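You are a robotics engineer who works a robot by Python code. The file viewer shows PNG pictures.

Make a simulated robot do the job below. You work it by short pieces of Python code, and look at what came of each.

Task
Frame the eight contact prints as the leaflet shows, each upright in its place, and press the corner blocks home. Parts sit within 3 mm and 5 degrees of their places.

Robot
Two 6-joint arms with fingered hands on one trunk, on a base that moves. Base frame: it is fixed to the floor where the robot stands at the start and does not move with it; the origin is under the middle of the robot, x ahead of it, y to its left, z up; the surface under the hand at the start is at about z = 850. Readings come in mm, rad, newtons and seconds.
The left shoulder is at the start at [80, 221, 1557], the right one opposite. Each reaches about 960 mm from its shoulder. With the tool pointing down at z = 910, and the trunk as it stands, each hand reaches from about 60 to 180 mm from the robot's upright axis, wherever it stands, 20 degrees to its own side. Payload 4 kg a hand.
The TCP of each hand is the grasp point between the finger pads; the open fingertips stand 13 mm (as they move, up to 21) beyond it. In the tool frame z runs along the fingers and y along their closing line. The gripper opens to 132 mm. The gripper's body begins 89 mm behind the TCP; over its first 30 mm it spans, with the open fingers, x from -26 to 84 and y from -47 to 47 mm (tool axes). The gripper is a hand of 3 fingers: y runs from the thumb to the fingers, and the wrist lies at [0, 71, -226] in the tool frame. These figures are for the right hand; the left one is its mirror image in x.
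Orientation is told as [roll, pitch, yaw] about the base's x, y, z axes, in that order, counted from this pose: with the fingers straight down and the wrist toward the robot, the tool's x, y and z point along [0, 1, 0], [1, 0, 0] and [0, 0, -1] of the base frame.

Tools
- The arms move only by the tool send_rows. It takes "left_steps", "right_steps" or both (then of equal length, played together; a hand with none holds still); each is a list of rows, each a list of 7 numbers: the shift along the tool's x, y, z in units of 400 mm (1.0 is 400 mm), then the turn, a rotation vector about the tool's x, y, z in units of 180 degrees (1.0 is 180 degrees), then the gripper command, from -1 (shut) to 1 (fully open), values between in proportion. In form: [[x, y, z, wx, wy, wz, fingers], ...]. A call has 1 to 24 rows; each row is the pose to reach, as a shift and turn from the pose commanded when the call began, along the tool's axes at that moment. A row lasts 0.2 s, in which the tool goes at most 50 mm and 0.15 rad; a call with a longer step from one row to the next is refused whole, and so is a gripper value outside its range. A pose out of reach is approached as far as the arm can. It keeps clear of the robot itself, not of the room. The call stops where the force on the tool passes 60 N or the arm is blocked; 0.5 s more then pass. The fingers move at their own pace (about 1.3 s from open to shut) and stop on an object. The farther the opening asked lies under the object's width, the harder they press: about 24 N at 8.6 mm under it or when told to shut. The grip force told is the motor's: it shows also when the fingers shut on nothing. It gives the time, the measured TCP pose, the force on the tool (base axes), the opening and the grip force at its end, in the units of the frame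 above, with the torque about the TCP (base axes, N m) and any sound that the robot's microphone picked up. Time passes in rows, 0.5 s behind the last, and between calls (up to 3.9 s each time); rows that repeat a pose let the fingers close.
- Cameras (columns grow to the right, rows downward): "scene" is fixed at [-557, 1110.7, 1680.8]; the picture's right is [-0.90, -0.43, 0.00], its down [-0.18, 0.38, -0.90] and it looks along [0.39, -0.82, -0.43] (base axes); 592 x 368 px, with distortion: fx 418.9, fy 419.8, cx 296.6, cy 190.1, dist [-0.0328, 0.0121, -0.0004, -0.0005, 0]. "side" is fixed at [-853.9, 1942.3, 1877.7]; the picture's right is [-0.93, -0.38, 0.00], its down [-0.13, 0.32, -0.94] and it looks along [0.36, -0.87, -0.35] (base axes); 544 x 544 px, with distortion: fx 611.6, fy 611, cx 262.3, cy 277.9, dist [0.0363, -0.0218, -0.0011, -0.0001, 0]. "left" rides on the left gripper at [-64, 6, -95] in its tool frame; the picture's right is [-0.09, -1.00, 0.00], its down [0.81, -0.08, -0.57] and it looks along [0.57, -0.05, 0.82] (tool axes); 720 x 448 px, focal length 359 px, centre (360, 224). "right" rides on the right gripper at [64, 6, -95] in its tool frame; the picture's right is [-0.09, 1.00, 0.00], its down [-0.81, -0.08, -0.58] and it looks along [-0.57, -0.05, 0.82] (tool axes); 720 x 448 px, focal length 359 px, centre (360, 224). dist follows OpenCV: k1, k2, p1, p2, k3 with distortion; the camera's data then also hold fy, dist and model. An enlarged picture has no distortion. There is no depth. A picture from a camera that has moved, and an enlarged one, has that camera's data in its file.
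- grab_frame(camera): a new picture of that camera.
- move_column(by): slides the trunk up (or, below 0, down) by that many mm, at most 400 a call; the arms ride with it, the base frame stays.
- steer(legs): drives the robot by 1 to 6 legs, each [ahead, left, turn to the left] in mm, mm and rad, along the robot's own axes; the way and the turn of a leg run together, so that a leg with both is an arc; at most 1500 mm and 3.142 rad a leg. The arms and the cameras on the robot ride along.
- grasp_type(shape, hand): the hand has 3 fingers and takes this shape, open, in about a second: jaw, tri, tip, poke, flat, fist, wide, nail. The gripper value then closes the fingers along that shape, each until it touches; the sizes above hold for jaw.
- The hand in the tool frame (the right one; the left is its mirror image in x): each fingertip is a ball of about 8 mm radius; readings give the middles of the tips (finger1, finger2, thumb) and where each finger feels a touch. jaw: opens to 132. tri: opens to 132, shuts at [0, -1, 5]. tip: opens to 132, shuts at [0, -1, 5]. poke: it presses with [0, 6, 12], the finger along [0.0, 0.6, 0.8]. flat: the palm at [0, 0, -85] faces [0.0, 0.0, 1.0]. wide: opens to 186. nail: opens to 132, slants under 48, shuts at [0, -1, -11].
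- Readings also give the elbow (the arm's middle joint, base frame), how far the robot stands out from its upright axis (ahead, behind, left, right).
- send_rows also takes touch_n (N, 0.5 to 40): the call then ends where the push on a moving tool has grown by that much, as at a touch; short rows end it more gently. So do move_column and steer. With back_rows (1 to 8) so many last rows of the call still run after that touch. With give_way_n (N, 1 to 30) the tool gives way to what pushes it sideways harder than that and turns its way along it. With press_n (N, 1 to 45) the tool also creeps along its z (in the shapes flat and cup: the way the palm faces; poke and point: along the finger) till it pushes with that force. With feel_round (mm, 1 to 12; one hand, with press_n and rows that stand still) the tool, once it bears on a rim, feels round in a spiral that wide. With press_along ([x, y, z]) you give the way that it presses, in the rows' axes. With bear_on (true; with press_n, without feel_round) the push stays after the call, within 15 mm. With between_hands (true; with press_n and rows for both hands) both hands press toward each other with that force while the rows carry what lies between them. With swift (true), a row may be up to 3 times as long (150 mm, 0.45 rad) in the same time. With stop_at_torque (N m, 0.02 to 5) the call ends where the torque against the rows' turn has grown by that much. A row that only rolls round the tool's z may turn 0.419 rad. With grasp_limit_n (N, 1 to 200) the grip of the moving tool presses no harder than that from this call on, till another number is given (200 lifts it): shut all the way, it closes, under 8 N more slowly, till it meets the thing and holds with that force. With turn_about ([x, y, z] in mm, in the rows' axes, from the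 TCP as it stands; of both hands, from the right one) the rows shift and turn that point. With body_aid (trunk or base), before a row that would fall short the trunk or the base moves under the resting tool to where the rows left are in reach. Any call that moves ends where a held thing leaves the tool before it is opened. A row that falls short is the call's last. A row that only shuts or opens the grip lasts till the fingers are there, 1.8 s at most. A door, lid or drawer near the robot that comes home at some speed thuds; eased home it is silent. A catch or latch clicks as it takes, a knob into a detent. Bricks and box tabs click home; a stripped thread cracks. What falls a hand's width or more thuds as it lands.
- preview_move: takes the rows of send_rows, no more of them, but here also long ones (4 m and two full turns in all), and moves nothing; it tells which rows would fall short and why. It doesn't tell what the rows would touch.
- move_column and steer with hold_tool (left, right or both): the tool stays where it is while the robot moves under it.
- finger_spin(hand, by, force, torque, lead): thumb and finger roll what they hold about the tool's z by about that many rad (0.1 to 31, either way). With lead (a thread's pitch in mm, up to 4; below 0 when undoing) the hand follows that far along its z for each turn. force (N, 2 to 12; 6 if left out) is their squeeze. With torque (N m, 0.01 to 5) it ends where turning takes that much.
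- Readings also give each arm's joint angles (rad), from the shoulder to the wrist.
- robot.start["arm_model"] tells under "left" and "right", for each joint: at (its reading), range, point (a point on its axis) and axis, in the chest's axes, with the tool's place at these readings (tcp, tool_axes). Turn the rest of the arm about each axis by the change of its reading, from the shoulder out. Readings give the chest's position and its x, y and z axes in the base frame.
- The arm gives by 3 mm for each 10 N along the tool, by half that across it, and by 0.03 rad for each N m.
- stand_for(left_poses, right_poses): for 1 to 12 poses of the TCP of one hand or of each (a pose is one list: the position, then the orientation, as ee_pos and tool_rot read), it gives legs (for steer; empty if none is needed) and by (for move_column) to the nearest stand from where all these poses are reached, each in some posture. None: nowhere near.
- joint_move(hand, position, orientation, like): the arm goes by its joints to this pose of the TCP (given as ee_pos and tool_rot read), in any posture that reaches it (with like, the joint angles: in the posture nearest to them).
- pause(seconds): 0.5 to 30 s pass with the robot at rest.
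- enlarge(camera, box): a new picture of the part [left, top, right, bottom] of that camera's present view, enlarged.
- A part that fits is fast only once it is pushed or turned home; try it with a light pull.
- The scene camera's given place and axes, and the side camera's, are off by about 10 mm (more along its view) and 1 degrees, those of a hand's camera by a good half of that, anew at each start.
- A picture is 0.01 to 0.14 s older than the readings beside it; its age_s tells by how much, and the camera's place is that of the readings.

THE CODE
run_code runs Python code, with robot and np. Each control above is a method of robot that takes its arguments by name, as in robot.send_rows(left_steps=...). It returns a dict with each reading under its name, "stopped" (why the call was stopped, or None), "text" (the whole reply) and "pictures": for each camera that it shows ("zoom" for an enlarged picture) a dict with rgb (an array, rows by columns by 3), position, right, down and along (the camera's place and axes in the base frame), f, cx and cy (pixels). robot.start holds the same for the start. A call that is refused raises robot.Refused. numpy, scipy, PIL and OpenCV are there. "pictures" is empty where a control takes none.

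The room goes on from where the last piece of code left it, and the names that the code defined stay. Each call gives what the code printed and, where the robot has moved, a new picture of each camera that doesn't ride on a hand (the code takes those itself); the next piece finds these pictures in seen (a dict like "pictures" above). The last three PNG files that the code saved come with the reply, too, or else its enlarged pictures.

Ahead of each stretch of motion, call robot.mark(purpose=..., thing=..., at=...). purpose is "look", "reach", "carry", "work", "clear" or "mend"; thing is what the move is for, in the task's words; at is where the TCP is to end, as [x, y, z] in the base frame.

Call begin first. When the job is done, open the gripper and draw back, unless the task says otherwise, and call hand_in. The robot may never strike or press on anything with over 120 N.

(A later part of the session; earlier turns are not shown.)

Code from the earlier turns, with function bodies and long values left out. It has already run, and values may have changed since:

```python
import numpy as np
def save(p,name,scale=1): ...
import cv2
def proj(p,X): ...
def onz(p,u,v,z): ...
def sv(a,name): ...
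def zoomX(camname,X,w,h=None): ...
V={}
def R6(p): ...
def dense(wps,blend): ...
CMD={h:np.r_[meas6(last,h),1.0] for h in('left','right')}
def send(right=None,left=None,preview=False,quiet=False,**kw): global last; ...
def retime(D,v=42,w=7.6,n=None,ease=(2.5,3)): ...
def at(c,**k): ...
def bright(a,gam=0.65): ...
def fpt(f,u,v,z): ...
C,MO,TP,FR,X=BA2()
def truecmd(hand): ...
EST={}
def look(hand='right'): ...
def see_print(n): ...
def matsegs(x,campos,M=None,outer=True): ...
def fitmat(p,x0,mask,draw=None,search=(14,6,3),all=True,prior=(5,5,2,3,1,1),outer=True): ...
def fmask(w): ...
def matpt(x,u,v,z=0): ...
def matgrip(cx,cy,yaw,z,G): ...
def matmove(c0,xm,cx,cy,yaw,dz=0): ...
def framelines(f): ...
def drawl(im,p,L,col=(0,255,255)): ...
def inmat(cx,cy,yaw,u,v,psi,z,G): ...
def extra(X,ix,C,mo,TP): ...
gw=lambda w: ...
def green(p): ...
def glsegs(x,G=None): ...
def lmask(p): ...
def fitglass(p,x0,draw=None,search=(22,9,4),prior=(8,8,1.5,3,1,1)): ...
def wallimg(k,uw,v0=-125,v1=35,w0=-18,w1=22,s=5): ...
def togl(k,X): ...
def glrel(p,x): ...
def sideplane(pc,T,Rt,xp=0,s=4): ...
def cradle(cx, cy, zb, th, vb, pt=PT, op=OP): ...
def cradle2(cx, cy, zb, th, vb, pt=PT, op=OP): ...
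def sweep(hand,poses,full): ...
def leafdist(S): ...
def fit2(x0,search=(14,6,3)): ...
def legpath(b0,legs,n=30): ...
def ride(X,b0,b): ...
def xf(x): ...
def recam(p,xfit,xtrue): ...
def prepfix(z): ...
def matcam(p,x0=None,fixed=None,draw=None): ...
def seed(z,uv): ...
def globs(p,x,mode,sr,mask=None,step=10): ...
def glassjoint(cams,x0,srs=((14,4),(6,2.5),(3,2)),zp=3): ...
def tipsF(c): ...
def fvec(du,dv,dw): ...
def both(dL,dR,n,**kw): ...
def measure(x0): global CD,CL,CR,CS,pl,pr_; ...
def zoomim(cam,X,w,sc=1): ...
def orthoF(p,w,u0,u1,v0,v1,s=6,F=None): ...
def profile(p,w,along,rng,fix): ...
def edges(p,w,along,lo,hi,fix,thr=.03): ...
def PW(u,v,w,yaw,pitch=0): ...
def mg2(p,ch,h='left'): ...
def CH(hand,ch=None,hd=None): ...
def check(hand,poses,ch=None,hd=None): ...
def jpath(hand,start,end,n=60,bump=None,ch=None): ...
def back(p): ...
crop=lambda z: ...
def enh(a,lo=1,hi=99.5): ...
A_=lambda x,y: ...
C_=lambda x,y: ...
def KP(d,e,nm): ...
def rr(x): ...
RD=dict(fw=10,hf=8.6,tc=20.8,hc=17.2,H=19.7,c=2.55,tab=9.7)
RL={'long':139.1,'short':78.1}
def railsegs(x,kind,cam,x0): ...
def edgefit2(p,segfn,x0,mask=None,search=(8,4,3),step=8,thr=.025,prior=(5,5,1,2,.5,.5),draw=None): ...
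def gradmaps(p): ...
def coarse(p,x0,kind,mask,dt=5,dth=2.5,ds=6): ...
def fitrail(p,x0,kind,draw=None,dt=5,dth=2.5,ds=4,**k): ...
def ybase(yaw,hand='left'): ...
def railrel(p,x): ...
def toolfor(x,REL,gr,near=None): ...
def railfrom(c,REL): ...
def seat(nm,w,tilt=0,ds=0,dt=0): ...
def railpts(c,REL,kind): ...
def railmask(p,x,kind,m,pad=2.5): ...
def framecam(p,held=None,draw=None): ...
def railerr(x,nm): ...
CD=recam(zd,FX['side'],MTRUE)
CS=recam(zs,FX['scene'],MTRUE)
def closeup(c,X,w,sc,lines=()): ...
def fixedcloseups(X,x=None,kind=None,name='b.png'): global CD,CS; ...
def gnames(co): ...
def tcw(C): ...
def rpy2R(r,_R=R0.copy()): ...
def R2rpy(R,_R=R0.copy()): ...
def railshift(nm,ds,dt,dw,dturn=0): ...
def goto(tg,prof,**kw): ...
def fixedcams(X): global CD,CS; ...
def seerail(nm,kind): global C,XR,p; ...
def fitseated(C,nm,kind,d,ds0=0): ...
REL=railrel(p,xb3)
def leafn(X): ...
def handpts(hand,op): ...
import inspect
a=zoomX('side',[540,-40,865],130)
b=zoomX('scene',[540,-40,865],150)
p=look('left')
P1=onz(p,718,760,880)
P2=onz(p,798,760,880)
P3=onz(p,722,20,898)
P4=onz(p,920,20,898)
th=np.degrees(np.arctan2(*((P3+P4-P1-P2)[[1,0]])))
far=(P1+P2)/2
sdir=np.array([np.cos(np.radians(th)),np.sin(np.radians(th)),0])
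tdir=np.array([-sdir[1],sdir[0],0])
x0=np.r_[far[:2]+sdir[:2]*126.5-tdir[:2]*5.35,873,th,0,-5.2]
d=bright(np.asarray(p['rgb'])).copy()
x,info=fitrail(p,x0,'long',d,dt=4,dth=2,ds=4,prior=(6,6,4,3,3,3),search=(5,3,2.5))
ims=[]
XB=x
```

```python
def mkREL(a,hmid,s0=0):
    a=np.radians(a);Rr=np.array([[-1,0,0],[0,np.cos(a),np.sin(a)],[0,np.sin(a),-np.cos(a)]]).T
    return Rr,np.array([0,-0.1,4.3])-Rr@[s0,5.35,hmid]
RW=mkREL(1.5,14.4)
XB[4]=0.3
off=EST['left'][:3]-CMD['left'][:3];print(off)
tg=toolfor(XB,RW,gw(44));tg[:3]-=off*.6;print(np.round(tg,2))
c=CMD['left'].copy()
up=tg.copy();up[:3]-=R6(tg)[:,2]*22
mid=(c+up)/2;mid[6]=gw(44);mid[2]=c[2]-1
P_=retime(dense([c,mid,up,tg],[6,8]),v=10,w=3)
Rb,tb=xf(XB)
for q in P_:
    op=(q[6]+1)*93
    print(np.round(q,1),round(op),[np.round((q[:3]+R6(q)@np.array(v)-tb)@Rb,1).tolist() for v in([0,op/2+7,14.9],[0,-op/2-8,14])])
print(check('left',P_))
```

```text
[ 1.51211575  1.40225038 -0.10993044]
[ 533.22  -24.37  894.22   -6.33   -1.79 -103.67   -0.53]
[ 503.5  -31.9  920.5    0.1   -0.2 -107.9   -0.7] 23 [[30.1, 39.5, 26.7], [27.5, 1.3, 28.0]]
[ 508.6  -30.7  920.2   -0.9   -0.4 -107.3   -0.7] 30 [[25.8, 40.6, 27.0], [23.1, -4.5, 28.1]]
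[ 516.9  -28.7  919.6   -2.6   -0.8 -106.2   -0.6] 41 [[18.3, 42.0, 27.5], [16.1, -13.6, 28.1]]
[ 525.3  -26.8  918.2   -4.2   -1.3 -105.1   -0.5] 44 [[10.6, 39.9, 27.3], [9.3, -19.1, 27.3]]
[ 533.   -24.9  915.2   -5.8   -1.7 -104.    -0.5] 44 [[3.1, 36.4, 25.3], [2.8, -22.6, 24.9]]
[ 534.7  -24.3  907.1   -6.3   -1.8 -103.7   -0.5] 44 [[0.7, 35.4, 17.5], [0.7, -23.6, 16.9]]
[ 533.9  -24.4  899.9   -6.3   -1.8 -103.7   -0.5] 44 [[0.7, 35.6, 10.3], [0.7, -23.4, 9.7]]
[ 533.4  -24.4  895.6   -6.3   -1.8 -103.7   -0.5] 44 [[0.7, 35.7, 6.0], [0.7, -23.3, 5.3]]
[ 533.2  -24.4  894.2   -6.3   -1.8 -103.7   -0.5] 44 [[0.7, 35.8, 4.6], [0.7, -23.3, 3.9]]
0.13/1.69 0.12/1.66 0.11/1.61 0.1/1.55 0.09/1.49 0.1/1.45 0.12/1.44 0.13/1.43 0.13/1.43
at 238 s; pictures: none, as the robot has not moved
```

```python
robot.mark(purpose='mend',thing='long rail',at=[float(v) for v in tg[:3]])
r=send(left=list(P_),quiet=True);print(r['stopped'],r['left_contact_force'])
if r['stopped']:
    truecmd('left')
else:
    p=look('left');d=bright(np.asarray(p['rgb'])).copy()
    x,info=fitrail(p,XB,'long',d,dt=3,dth=1.5,ds=3,prior=(3,3,1.5,2,1,.7),search=(4,3,2.5));print(np.round(XB,1),np.round(x,2),info)
    Rn=railrel(p,x);sv(d,'a.png');XB2=x
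    fixedcloseups(np.array([533,-22,890.]))
```

```text
left meas-cmd [ 0.68  0.37  2.08 -0.03  0.24 -0.15]
None [-0.2, 0.5, 0.6]
L90 read-cmd [0.7 0.4 2.1] [ 4.2 -0.5 -2.6] cam-cmd [2.1 2.1 1.5] [ 3.7 -2.3 -1.2]
[533.4 -18.  875.5 166.1   0.3  -6.3] [533.01 -18.   875.72 166.18   0.23  -6.02] [(0, 46, -0.9), (1, 50, 0.2), (2, 51, 0.4), (3, 51, -0.2), (5, 9, -0.0)]
tips in rail frame [[11.4, 34.5, 15.8], [-12.5, 34.6, 15.7], [-0.9, -25.8, 15.4]] rail in tool [-0.47 -5.32 20.12] s axis [-1.      0.0021  0.005 ] t axis [0.0022 0.9997 0.0234]
at 240 s; pictures: scene, side, a.png, b.png
```

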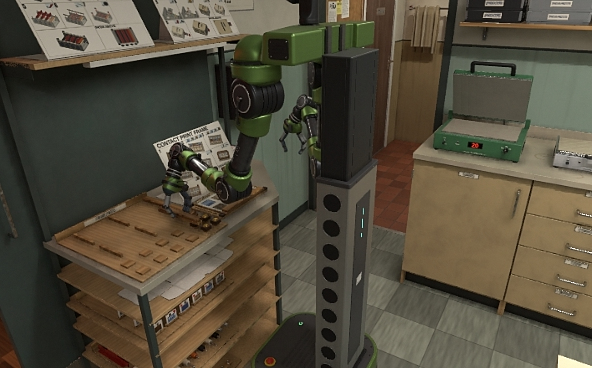

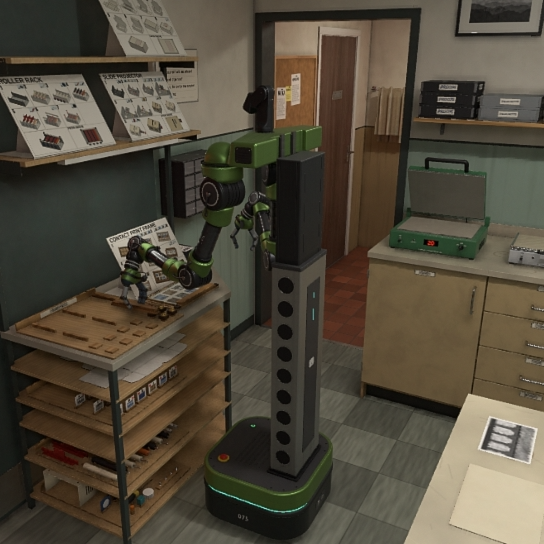

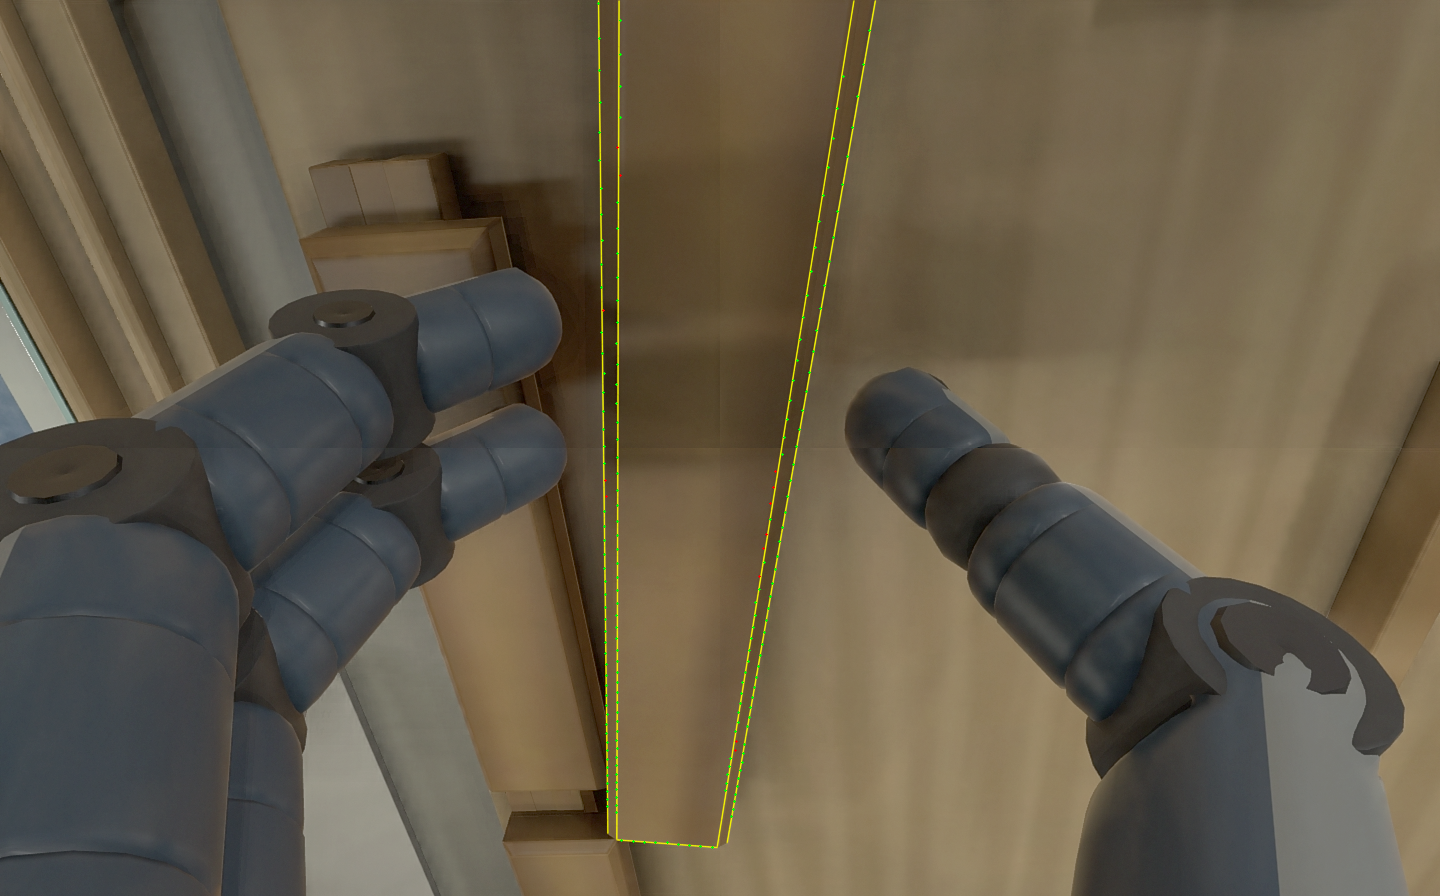

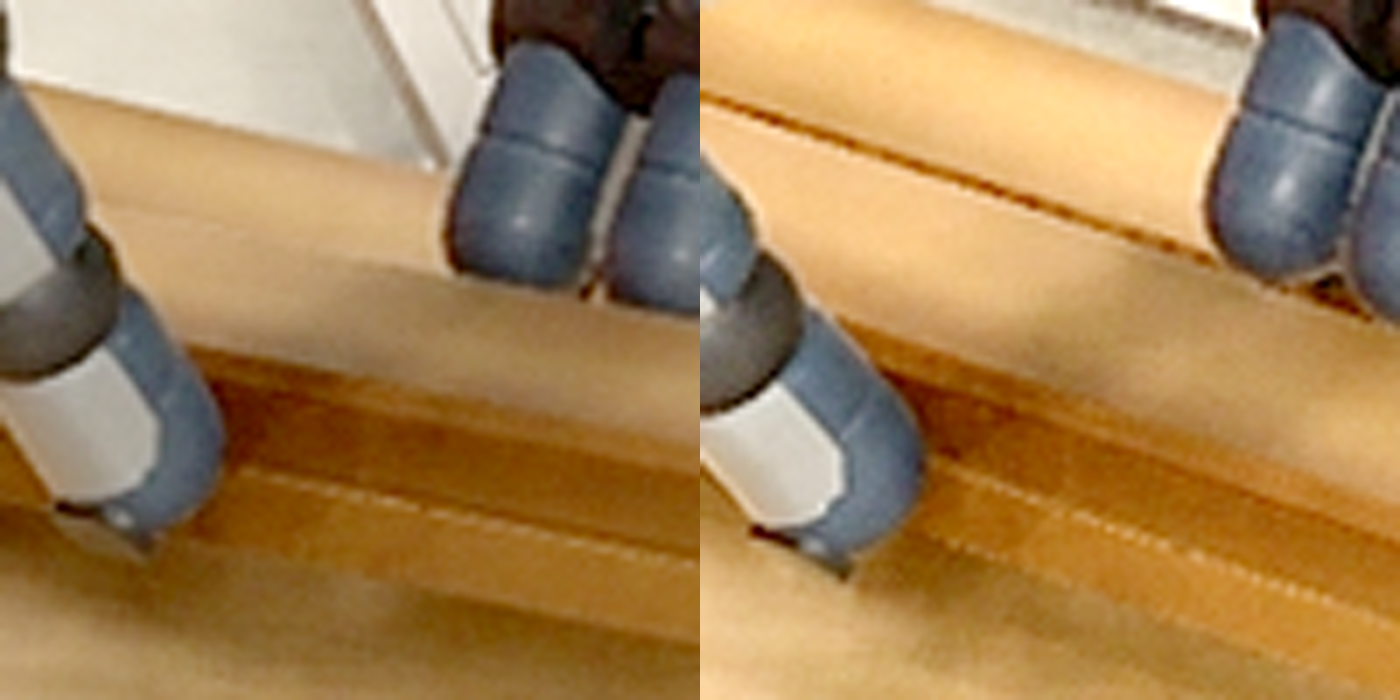

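```python
c=CMD['left'].copy();c2=c.copy();c2[:3]+=R6(c)@[0,-0.4,1.9]
r=send(left=[at(c2,g=gw(40)),at(c2,g=gw(34)),at(c2,g=gw(15))],grasp_limit_n=16,quiet=True);print(r['stopped'],r['left_contact_force'],r['left_gripper_width'],r['left_grip_force'])
p=look('left');d=bright(np.asarray(p['rgb'])).copy()
x,info=fitrail(p,XB2,'long',d,dt=3,dth=1.5,ds=3,prior=(3,3,1.5,2,1,.7),search=(4,3,2.5));print(np.round(XB2,1),np.round(x,2),info)
Rn=railrel(p,x);sv(d,'a.png');XB3=x
fixedcloseups(np.array([533,-22,890.]))
```

```text
left meas-cmd [ 1.    1.29  0.28 -0.15  0.18 -0.21]
None [-0.4, 0.7, 0.4] 28.5 16.2
L91 read-cmd [1.  1.3 0.3] [ 3.7  1.7 -3.7] cam-cmd [ 1.5  1.4 -0.4] [ 3.3 -0.1 -0.6]
[533.  -18.  875.7 166.2   0.2  -6. ] [532.23 -17.52 875.33 166.25  -0.09  -6.1 ] [(0, 39, -0.7), (1, 45, 0.2), (2, 40, 0.4), (3, 37, -0.4), (5, 9, -0.1)]
tips in rail frame [[10.7, 27.3, 13.1], [-12.6, 26.9, 13.1], [-0.9, -16.4, 14.0]] rail in tool [-1.3  -5.11 17.06] s axis [-1.      0.0035  0.0055] t axis [0.0037 0.9996 0.0297]
at 241 s; pictures: scene, side, a.png, b.png
```

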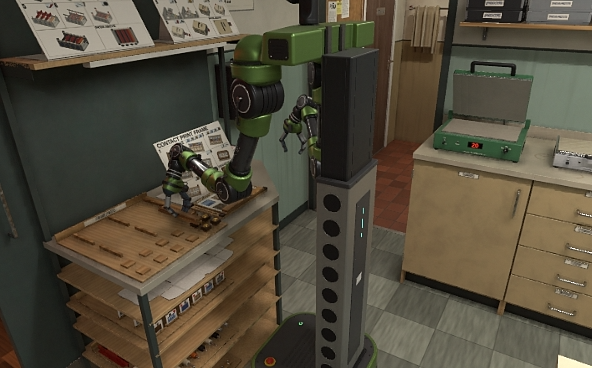

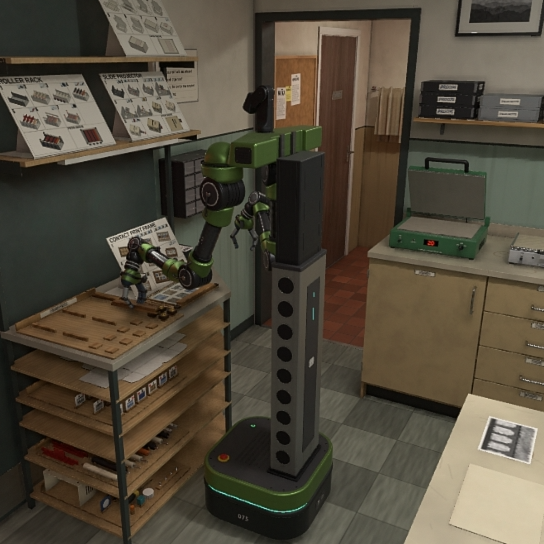

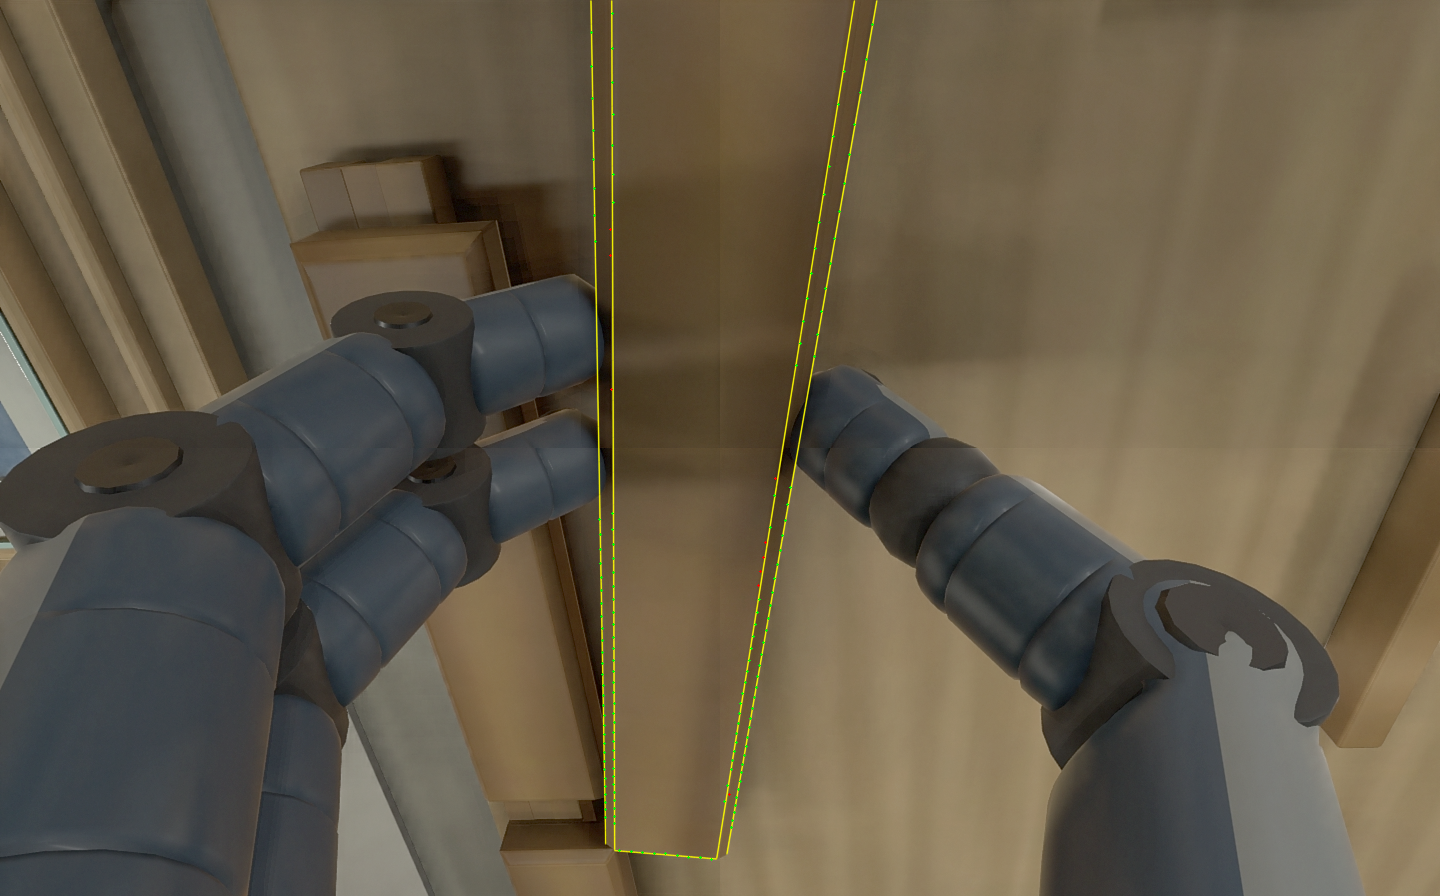

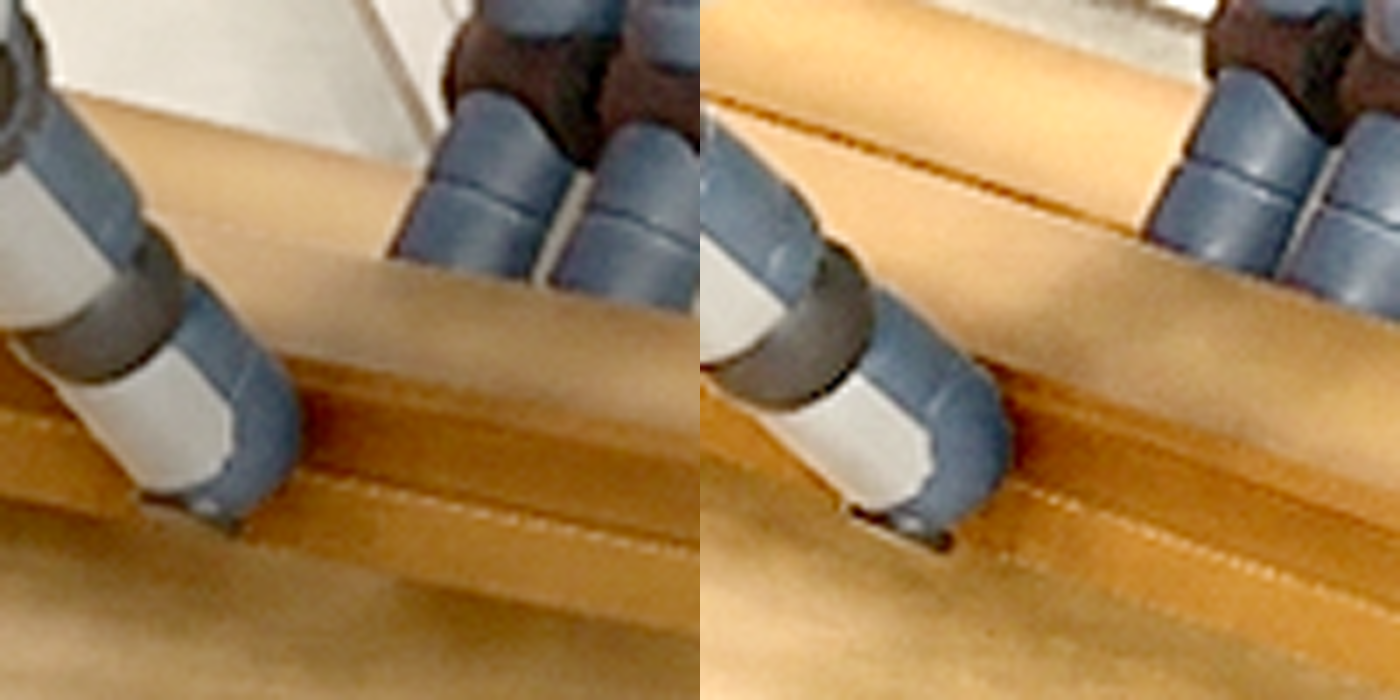

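```python
REL=Rn
c=CMD['left'].copy();gq=c[6]
def rp(x,y,z,th,tilt=0,pitch=0,near=None):return toolfor(np.array([x,y,z,th,tilt,pitch],float),REL,gq,near)
hov=toolfor(seat('far',14,1.2),REL,gq,-186);print(np.round(hov,1))
w1=c.copy();w1[2]+=8
w2=rp(528,-18,899,166,-1,-1,-104)
w3=rp(485,-45,903,158,-1.5,0,-112)
w4=rp(478,-190,903,115,-1.5,0,-155)
hv2=hov.copy();hv2[:3]+=[-12,1,16]
P_=retime(dense([c,w1,w2,w3,w4,hv2,hov],[4,12,40,60,12]),v=22,w=5.2,ease=(4,4))
print(len(P_))
for q in P_:
    rpn=railpts(q,REL,'long');hp=sweep('left',[q],186)[0] if False else np.array([q[:3]+R6(q)@v for v in handpts('left',29)])
    def ld(Q):
        Q=Q[Q[:,1]<-125]
        return round(float(min(leafdist(v) for v in Q)),1) if len(Q) else None
    print(np.round(q[:6],1),'rail zmin',round(rpn[:,2].min(),1),'leaf',ld(rpn),ld(hp))
print(check('left',P_))
```

```text
[ 552.4 -287.9  893.2   -0.3   -2.9 -186.    -0.8]
23
[ 533.1  -24.   894.9   -6.3   -1.8 -103.7] rail zmin 863.4 leaf None None
[ 532.3  -23.9  902.7   -5.5   -1.6 -103.8] rail zmin 873.1 leaf None None
[ 528.7  -23.9  912.3   -2.5   -1.  -104.2] rail zmin 889.7 leaf None None
[ 513.8  -32.2  917.4   -1.    -0.5 -106.9] rail zmin 898.5 leaf None None
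[ 497.   -44.6  918.9   -0.6   -0.4 -110.5] rail zmin 900.9 leaf None None
[ 487.3  -61.1  919.7   -0.4   -0.2 -115.5] rail zmin 902.2 leaf 25.8 159.0
[ 483.   -77.7  920.    -0.3   -0.2 -120.5] rail zmin 902.7 leaf 18.4 166.5
[ 481.2  -94.2  920.1   -0.3   -0.2 -125.4] rail zmin 902.7 leaf 21.6 171.6
[ 480.  -110.7  920.1   -0.3   -0.2 -130.4] rail zmin 902.7 leaf 25.6 135.3
[ 478.8 -127.3  920.1   -0.3   -0.2 -135.3] rail zmin 902.7 leaf 30.5 137.3
[ 477.9 -143.7  920.    -0.3   -0.2 -140.3] rail zmin 902.7 leaf 35.8 116.9
[ 478.3 -160.1  919.8   -0.3   -0.3 -145.3] rail zmin 902.5 leaf 40.6 112.8
[ 480.3 -176.2  919.3   -0.3   -0.4 -150.2] rail zmin 902.0 leaf 44.6 107.2
[ 483.9 -192.2  918.6   -0.3   -0.6 -155.2] rail zmin 901.3 leaf 47.7 100.3
[ 489.4 -207.9  917.6   -0.3   -0.8 -160.1] rail zmin 900.3 leaf 49.7 92.0
[ 496.7 -223.3  916.4   -0.3   -1.1 -165.1] rail zmin 899.1 leaf 50.5 82.3
[ 506.1 -238.5  914.8   -0.3   -1.5 -170.1] rail zmin 897.6 leaf 49.7 71.0
[ 516.7 -253.6  913.1   -0.3   -1.9 -175. ] rail zmin 895.8 leaf 48.1 58.8
[ 527.4 -268.6  911.3   -0.3   -2.4 -179.9] rail zmin 894.0 leaf 46.8 47.0
[ 537.2 -281.8  909.1   -0.3   -2.8 -184.3] rail zmin 891.6 leaf 45.0 36.2
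[ 546.1 -287.3  901.5   -0.3   -2.9 -185.9] rail zmin 884.0 leaf 36.6 24.4
[ 550.8 -287.8  895.3   -0.3   -2.9 -186. ] rail zmin 877.8 leaf 29.4 17.2
[ 552.4 -287.9  893.2   -0.3   -2.9 -186. ] rail zmin 875.7 leaf 27.0 14.8
0.12/1.43 0.11/1.46 0.12/1.55 0.12/1.63 0.13/1.69 0.15/1.72 0.18/1.73 0.21/1.73 0.25/1.72 0.28/1.71 0.32/1.7 0.36/1.69 0.4/1.66 0.45/1.63 0.5/1.6 0.55/1.55 0.6/1.5 0.66/1.43 0.6/1.36 0.54/1.29 0.52/1.22 0.52/1.19 0.52/1.17
at 241 s; pictures: none, as the robot has not moved
```

```python
w3=rp(482,-40,903,160,-1.5,0,-110)
P_=retime(dense([c,w1,w2,w3],[4,12]),v=16,w=2.5,ease=(3,2))
print(len(P_))
robot.mark(purpose='carry',thing='long rail',at=[float(v) for v in hov[:3]])
r=send(left=list(P_),quiet=True);print(r['stopped'],r['left_contact_force'],r['left_gripper_width'],r['left_grip_force'])
if r['stopped']:truecmd('left')
p=look('left');d=bright(np.asarray(p['rgb'])).copy()
x0=railfrom(EST['left'],REL)
x,info=fitrail(p,x0,'long',d,dt=2,dth=1,ds=3,prior=(3,3,1.5,2,1,1),search=(4,3,2.5));print(np.round(x0,1),np.round(x,2),info)
Rn=railrel(p,x);sv(d,'a.png')
fixedcams(np.array([430,0,875.]))
sv(np.hstack([closeup(c_,np.array([430,-5,885.]),75,5)[0] for c_ in(CD,CS)]),'b.png')
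```

```text
8
left meas-cmd [ 0.84  0.62  2.63 -0.26  0.03 -0.09]
None [-0.1, 0.0, -1.0] 28.4 15.9
L92 read-cmd [0.8 0.6 2.6] [ 2.1  4.  -1.6] cam-cmd [0.2 0.9 2.2] [1.3 4.2 0.3]
[482.4 -39.3 905.2 160.   -1.5  -0.2] [484.64 -39.85 905.25 159.89  -2.28  -0.35] [(0, 42, -0.9), (1, 44, 0.2), (2, 39, 0.8), (3, 38, -0.5), (5, 9, 0.0)]
tips in rail frame [[13.0, 27.4, 13.4], [-10.3, 27.0, 13.4], [1.4, -16.3, 13.7]] rail in tool [ 1.   -5.39 16.95] s axis [-1.      0.0021  0.0034] t axis [0.0023 0.9991 0.0431]
at 243 s; pictures: scene, side, a.png, b.png
```

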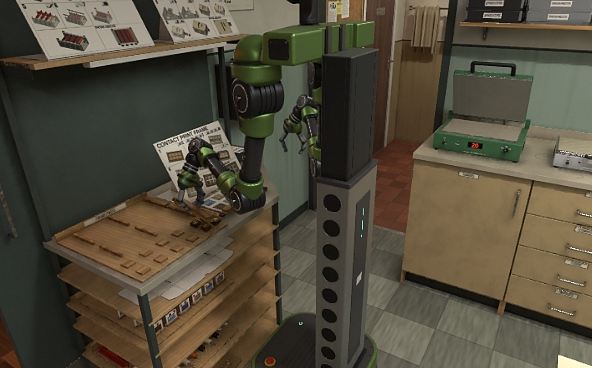

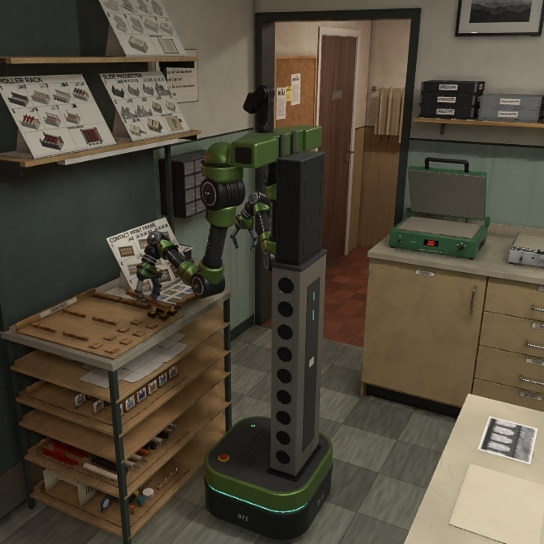

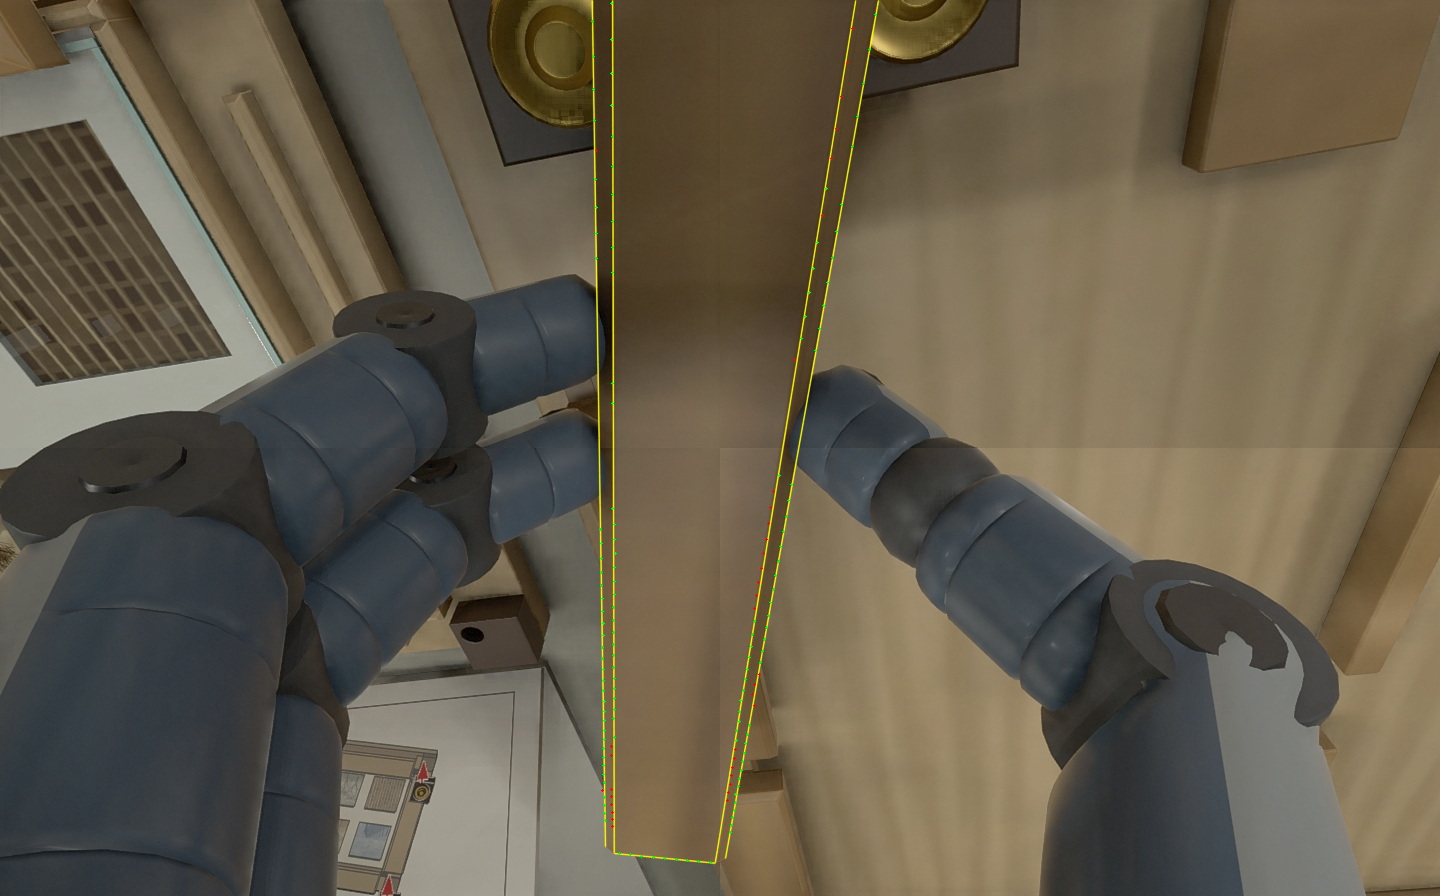

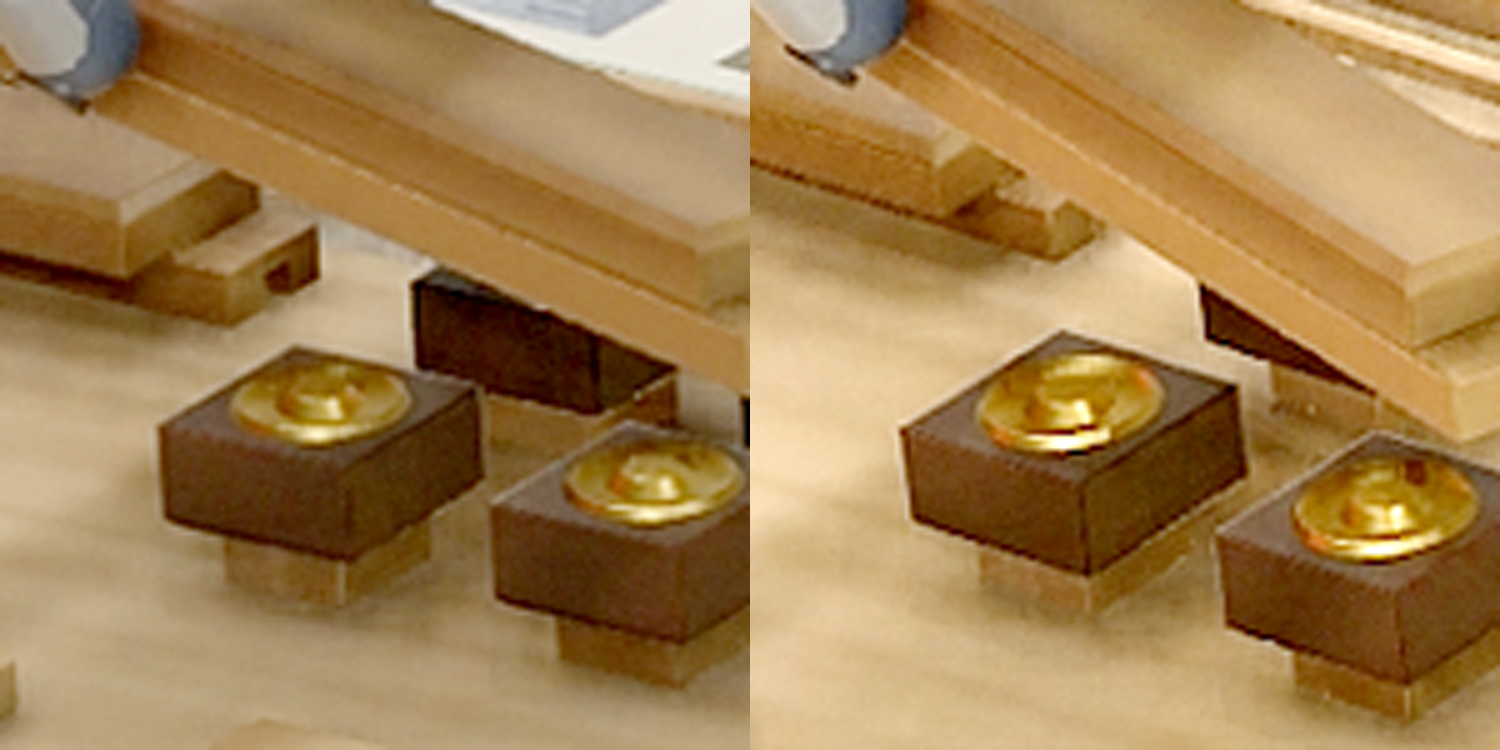

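```python
REL=(Rn[0],np.array([0.0,Rn[1][1],Rn[1][2]]))
c=CMD['left'].copy()
hov=toolfor(seat('far',14,0.6),REL,gq,-186);print(np.round(hov,1))
w3b=rp(474,-85,903,146,-2.3,0,-124)
w4=rp(478,-190,903,115,-2.3,0,-155)
hv2=hov.copy();hv2[:3]+=[-12,1,16]
P_=retime(dense([c,w3b,w4,hv2,hov],[30,60,12]),v=26,w=6,ease=(3,4))
mn=[]
for q in P_:
    rpn=railpts(q,REL,'long');hp=np.array([q[:3]+R6(q)@v for v in handpts('left',29)])
    mn.append((ld(rpn),ld(hp)))
print(len(P_),mn)
assert min(m for mm in mn for m in mm if m is not None)>12
r=send(left=list(P_),quiet=True);print(r['stopped'],r['left_contact_force'],r['left_gripper_width'],r['left_grip_force'])
if r['stopped']:truecmd('left')
e=seerail('far','long')
Xl=fpt(FR,89.6,135,12);fixedcams(Xl);sv(np.hstack([closeup(c_,Xl,50,7)[0] for c_ in(CD,CS)]),'b.png')
```

```text
[ 552.3 -286.6  893.1   -0.2   -3.1 -185.9   -0.8]
17 [(None, None), (32.4, None), (25.4, 172.2), (27.7, 178.6), (32.2, 143.2), (36.8, 144.0), (42.0, 120.2), (46.2, 112.9), (49.1, 104.0), (50.7, 93.2), (50.7, 80.6), (49.1, 66.3), (47.4, 51.9), (46.1, 39.7), (38.6, 26.5), (30.0, 17.7), (27.1, 14.7)]
left meas-cmd [ 1.31  0.87  0.88 -0.21 -0.2  -0.06]
None [-0.6, 0.0, -1.1] 28.1 16.6
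L93 read-cmd [1.3 0.9 0.9] [ 4.   3.  -1.3] cam-cmd [ 1.3  1.6 -0. ] [2.3 3.4 1.4]
  mat [0.66 0.74 0.56 0.11 0.25 0.24] (99, 0.16, 0.98)
far: along 0.34 inward -0.41 up 14.18 | turn -0.10 tilt 0.54 pitch 0.11
  fit [(0, 41, 0.9), (1, 45, -0.1), (2, 35, -0.4), (3, 37, -0.5)]
far: along 0.35 inward -0.38 up 14.18 | turn -0.23 tilt 0.54 pitch -0.39
at 247 s; pictures: scene, side, a.png, b.png
```

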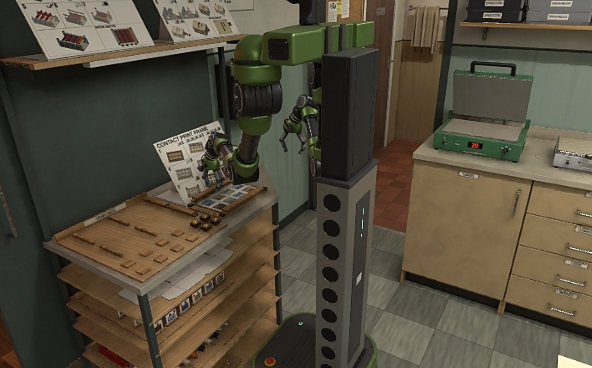

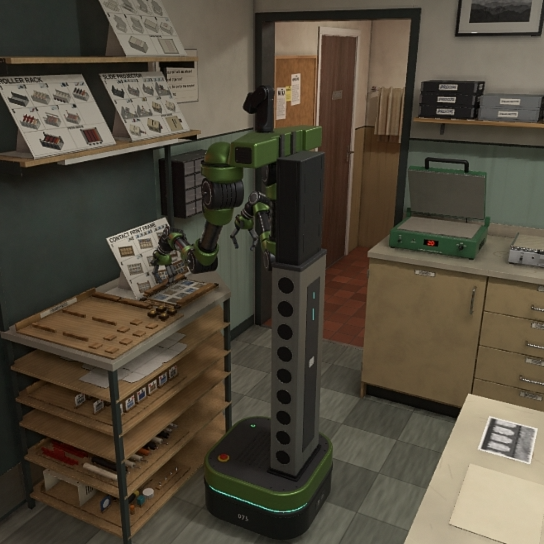

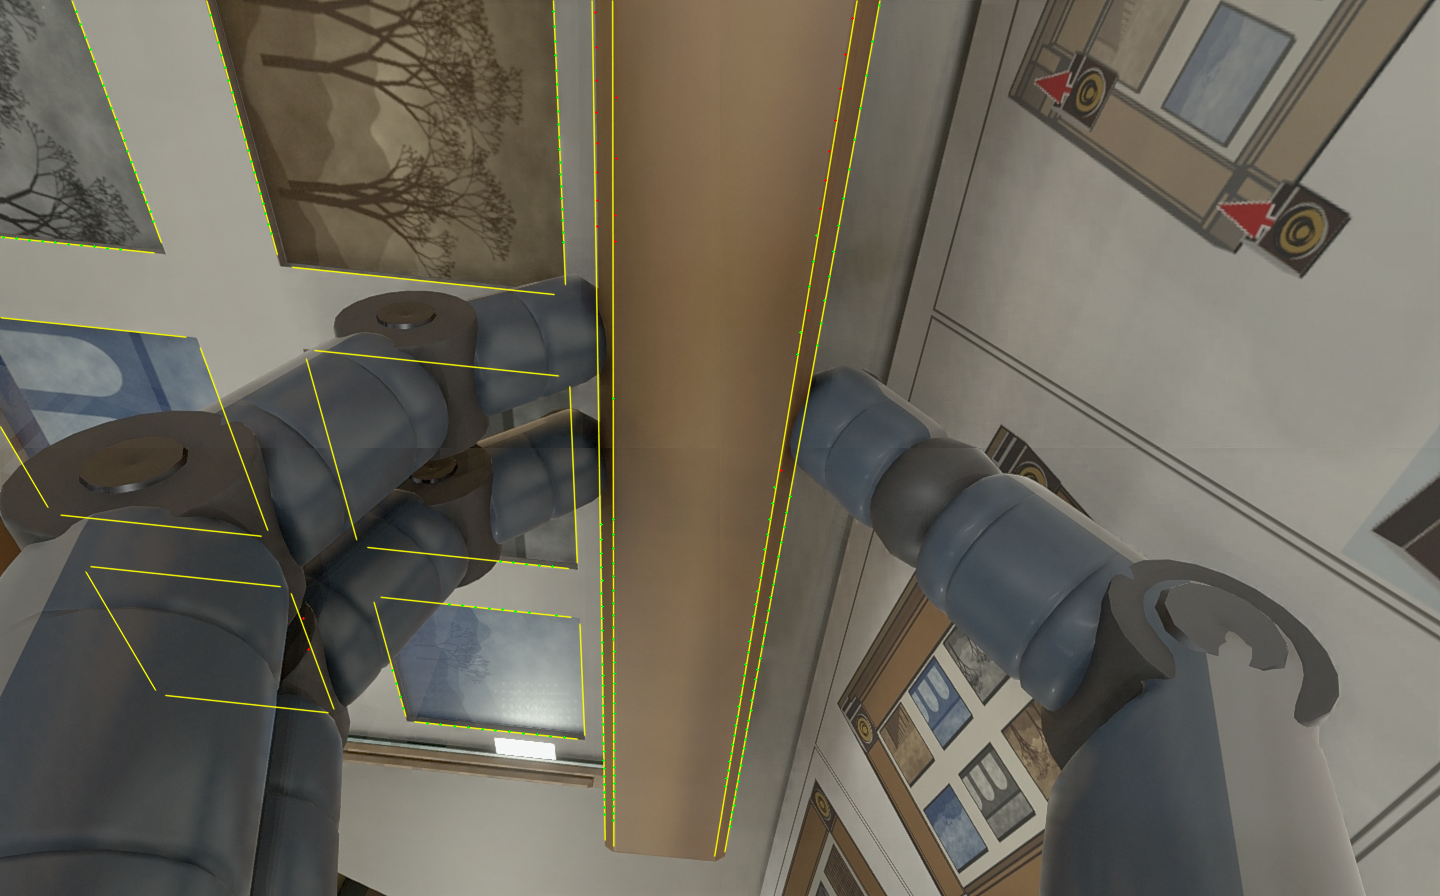

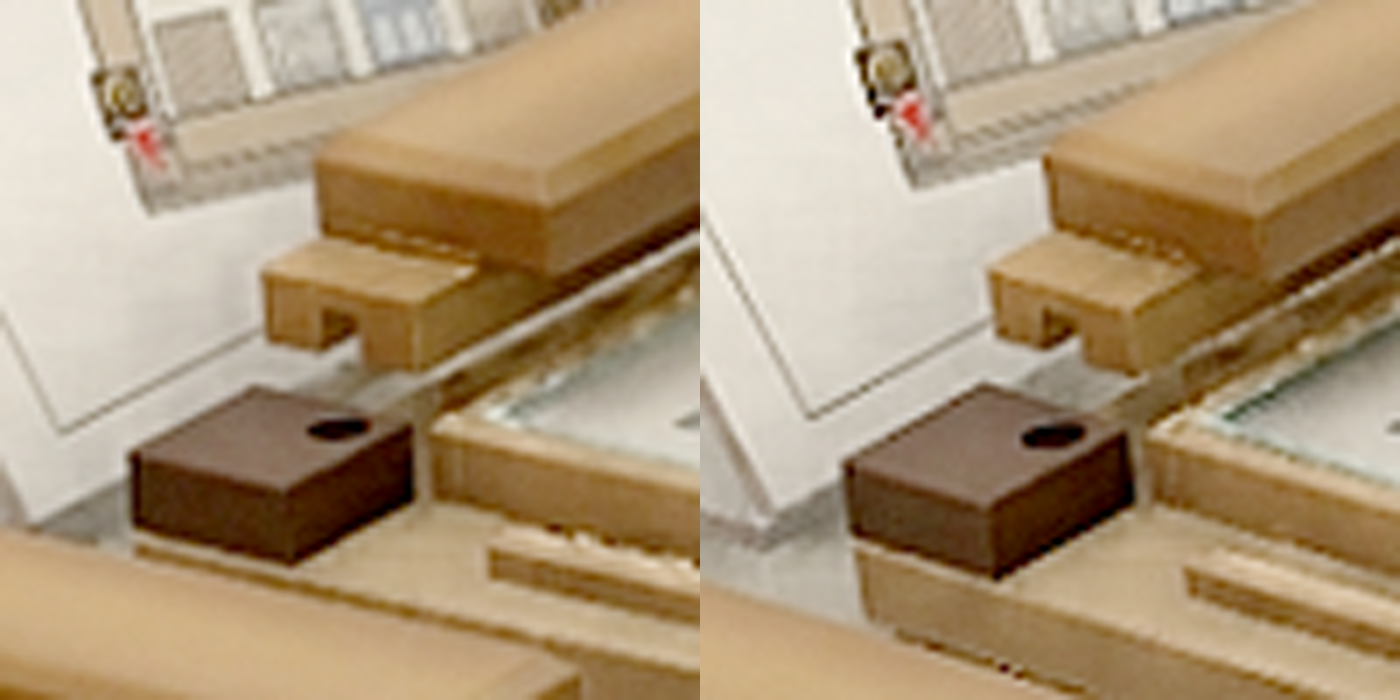

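```python
tg=railshift('far',0.3,0.4,-11.0,0.15)
r=goto(tg,[.25,.48,.64,.76,.86,.94,1],touch_n=3.5,quiet=True);print(r['stopped'],r['left_contact_force'],r['left_wrist_torque'],r['left_gripper_width'])
e=seerail('far','long')
fixedcams(Xl);sv(np.hstack([closeup(c_,Xl,50,7)[0] for c_ in(CD,CS)]),'b.png')
```

```text
left meas-cmd [ 0.27  0.34  4.18 -0.1   0.03 -0.21]
truecmd [ 552.06 -286.48  885.27   -0.19   -3.05 -185.73] was [ 552.2  -285.9   886.3    -0.29   -3.04 -185.94] rms 0.27
stopped in row 7 (left hand): the force on the tool changed by as much as was asked; the commanded pose now lies on the row's line, as far along as the tool got [0.7, 0.1, 0.4] [0.02, -0.04, -0.02] 27.7
L94 read-cmd [0.1 0.6 1. ] [ 1.7 -0.4 -3.6] cam-cmd [ 1.   1.4 -0.1] [-0.6  1.6  1. ]
  mat [0.12 0.48 0.58 0.11 0.25 0.16] (99, 0.19, 1.0)
far: along 0.34 inward -0.11 up 6.24 | turn -0.04 tilt 0.45 pitch 0.23
  fit [(0, 42, 0.7), (1, 45, -0.2), (2, 34, -0.3), (3, 32, -0.2)]
far: along 0.34 inward -0.29 up 6.24 | turn -0.05 tilt 0.45 pitch 1.23
at 249 s; pictures: scene, side, a.png, b.png
```

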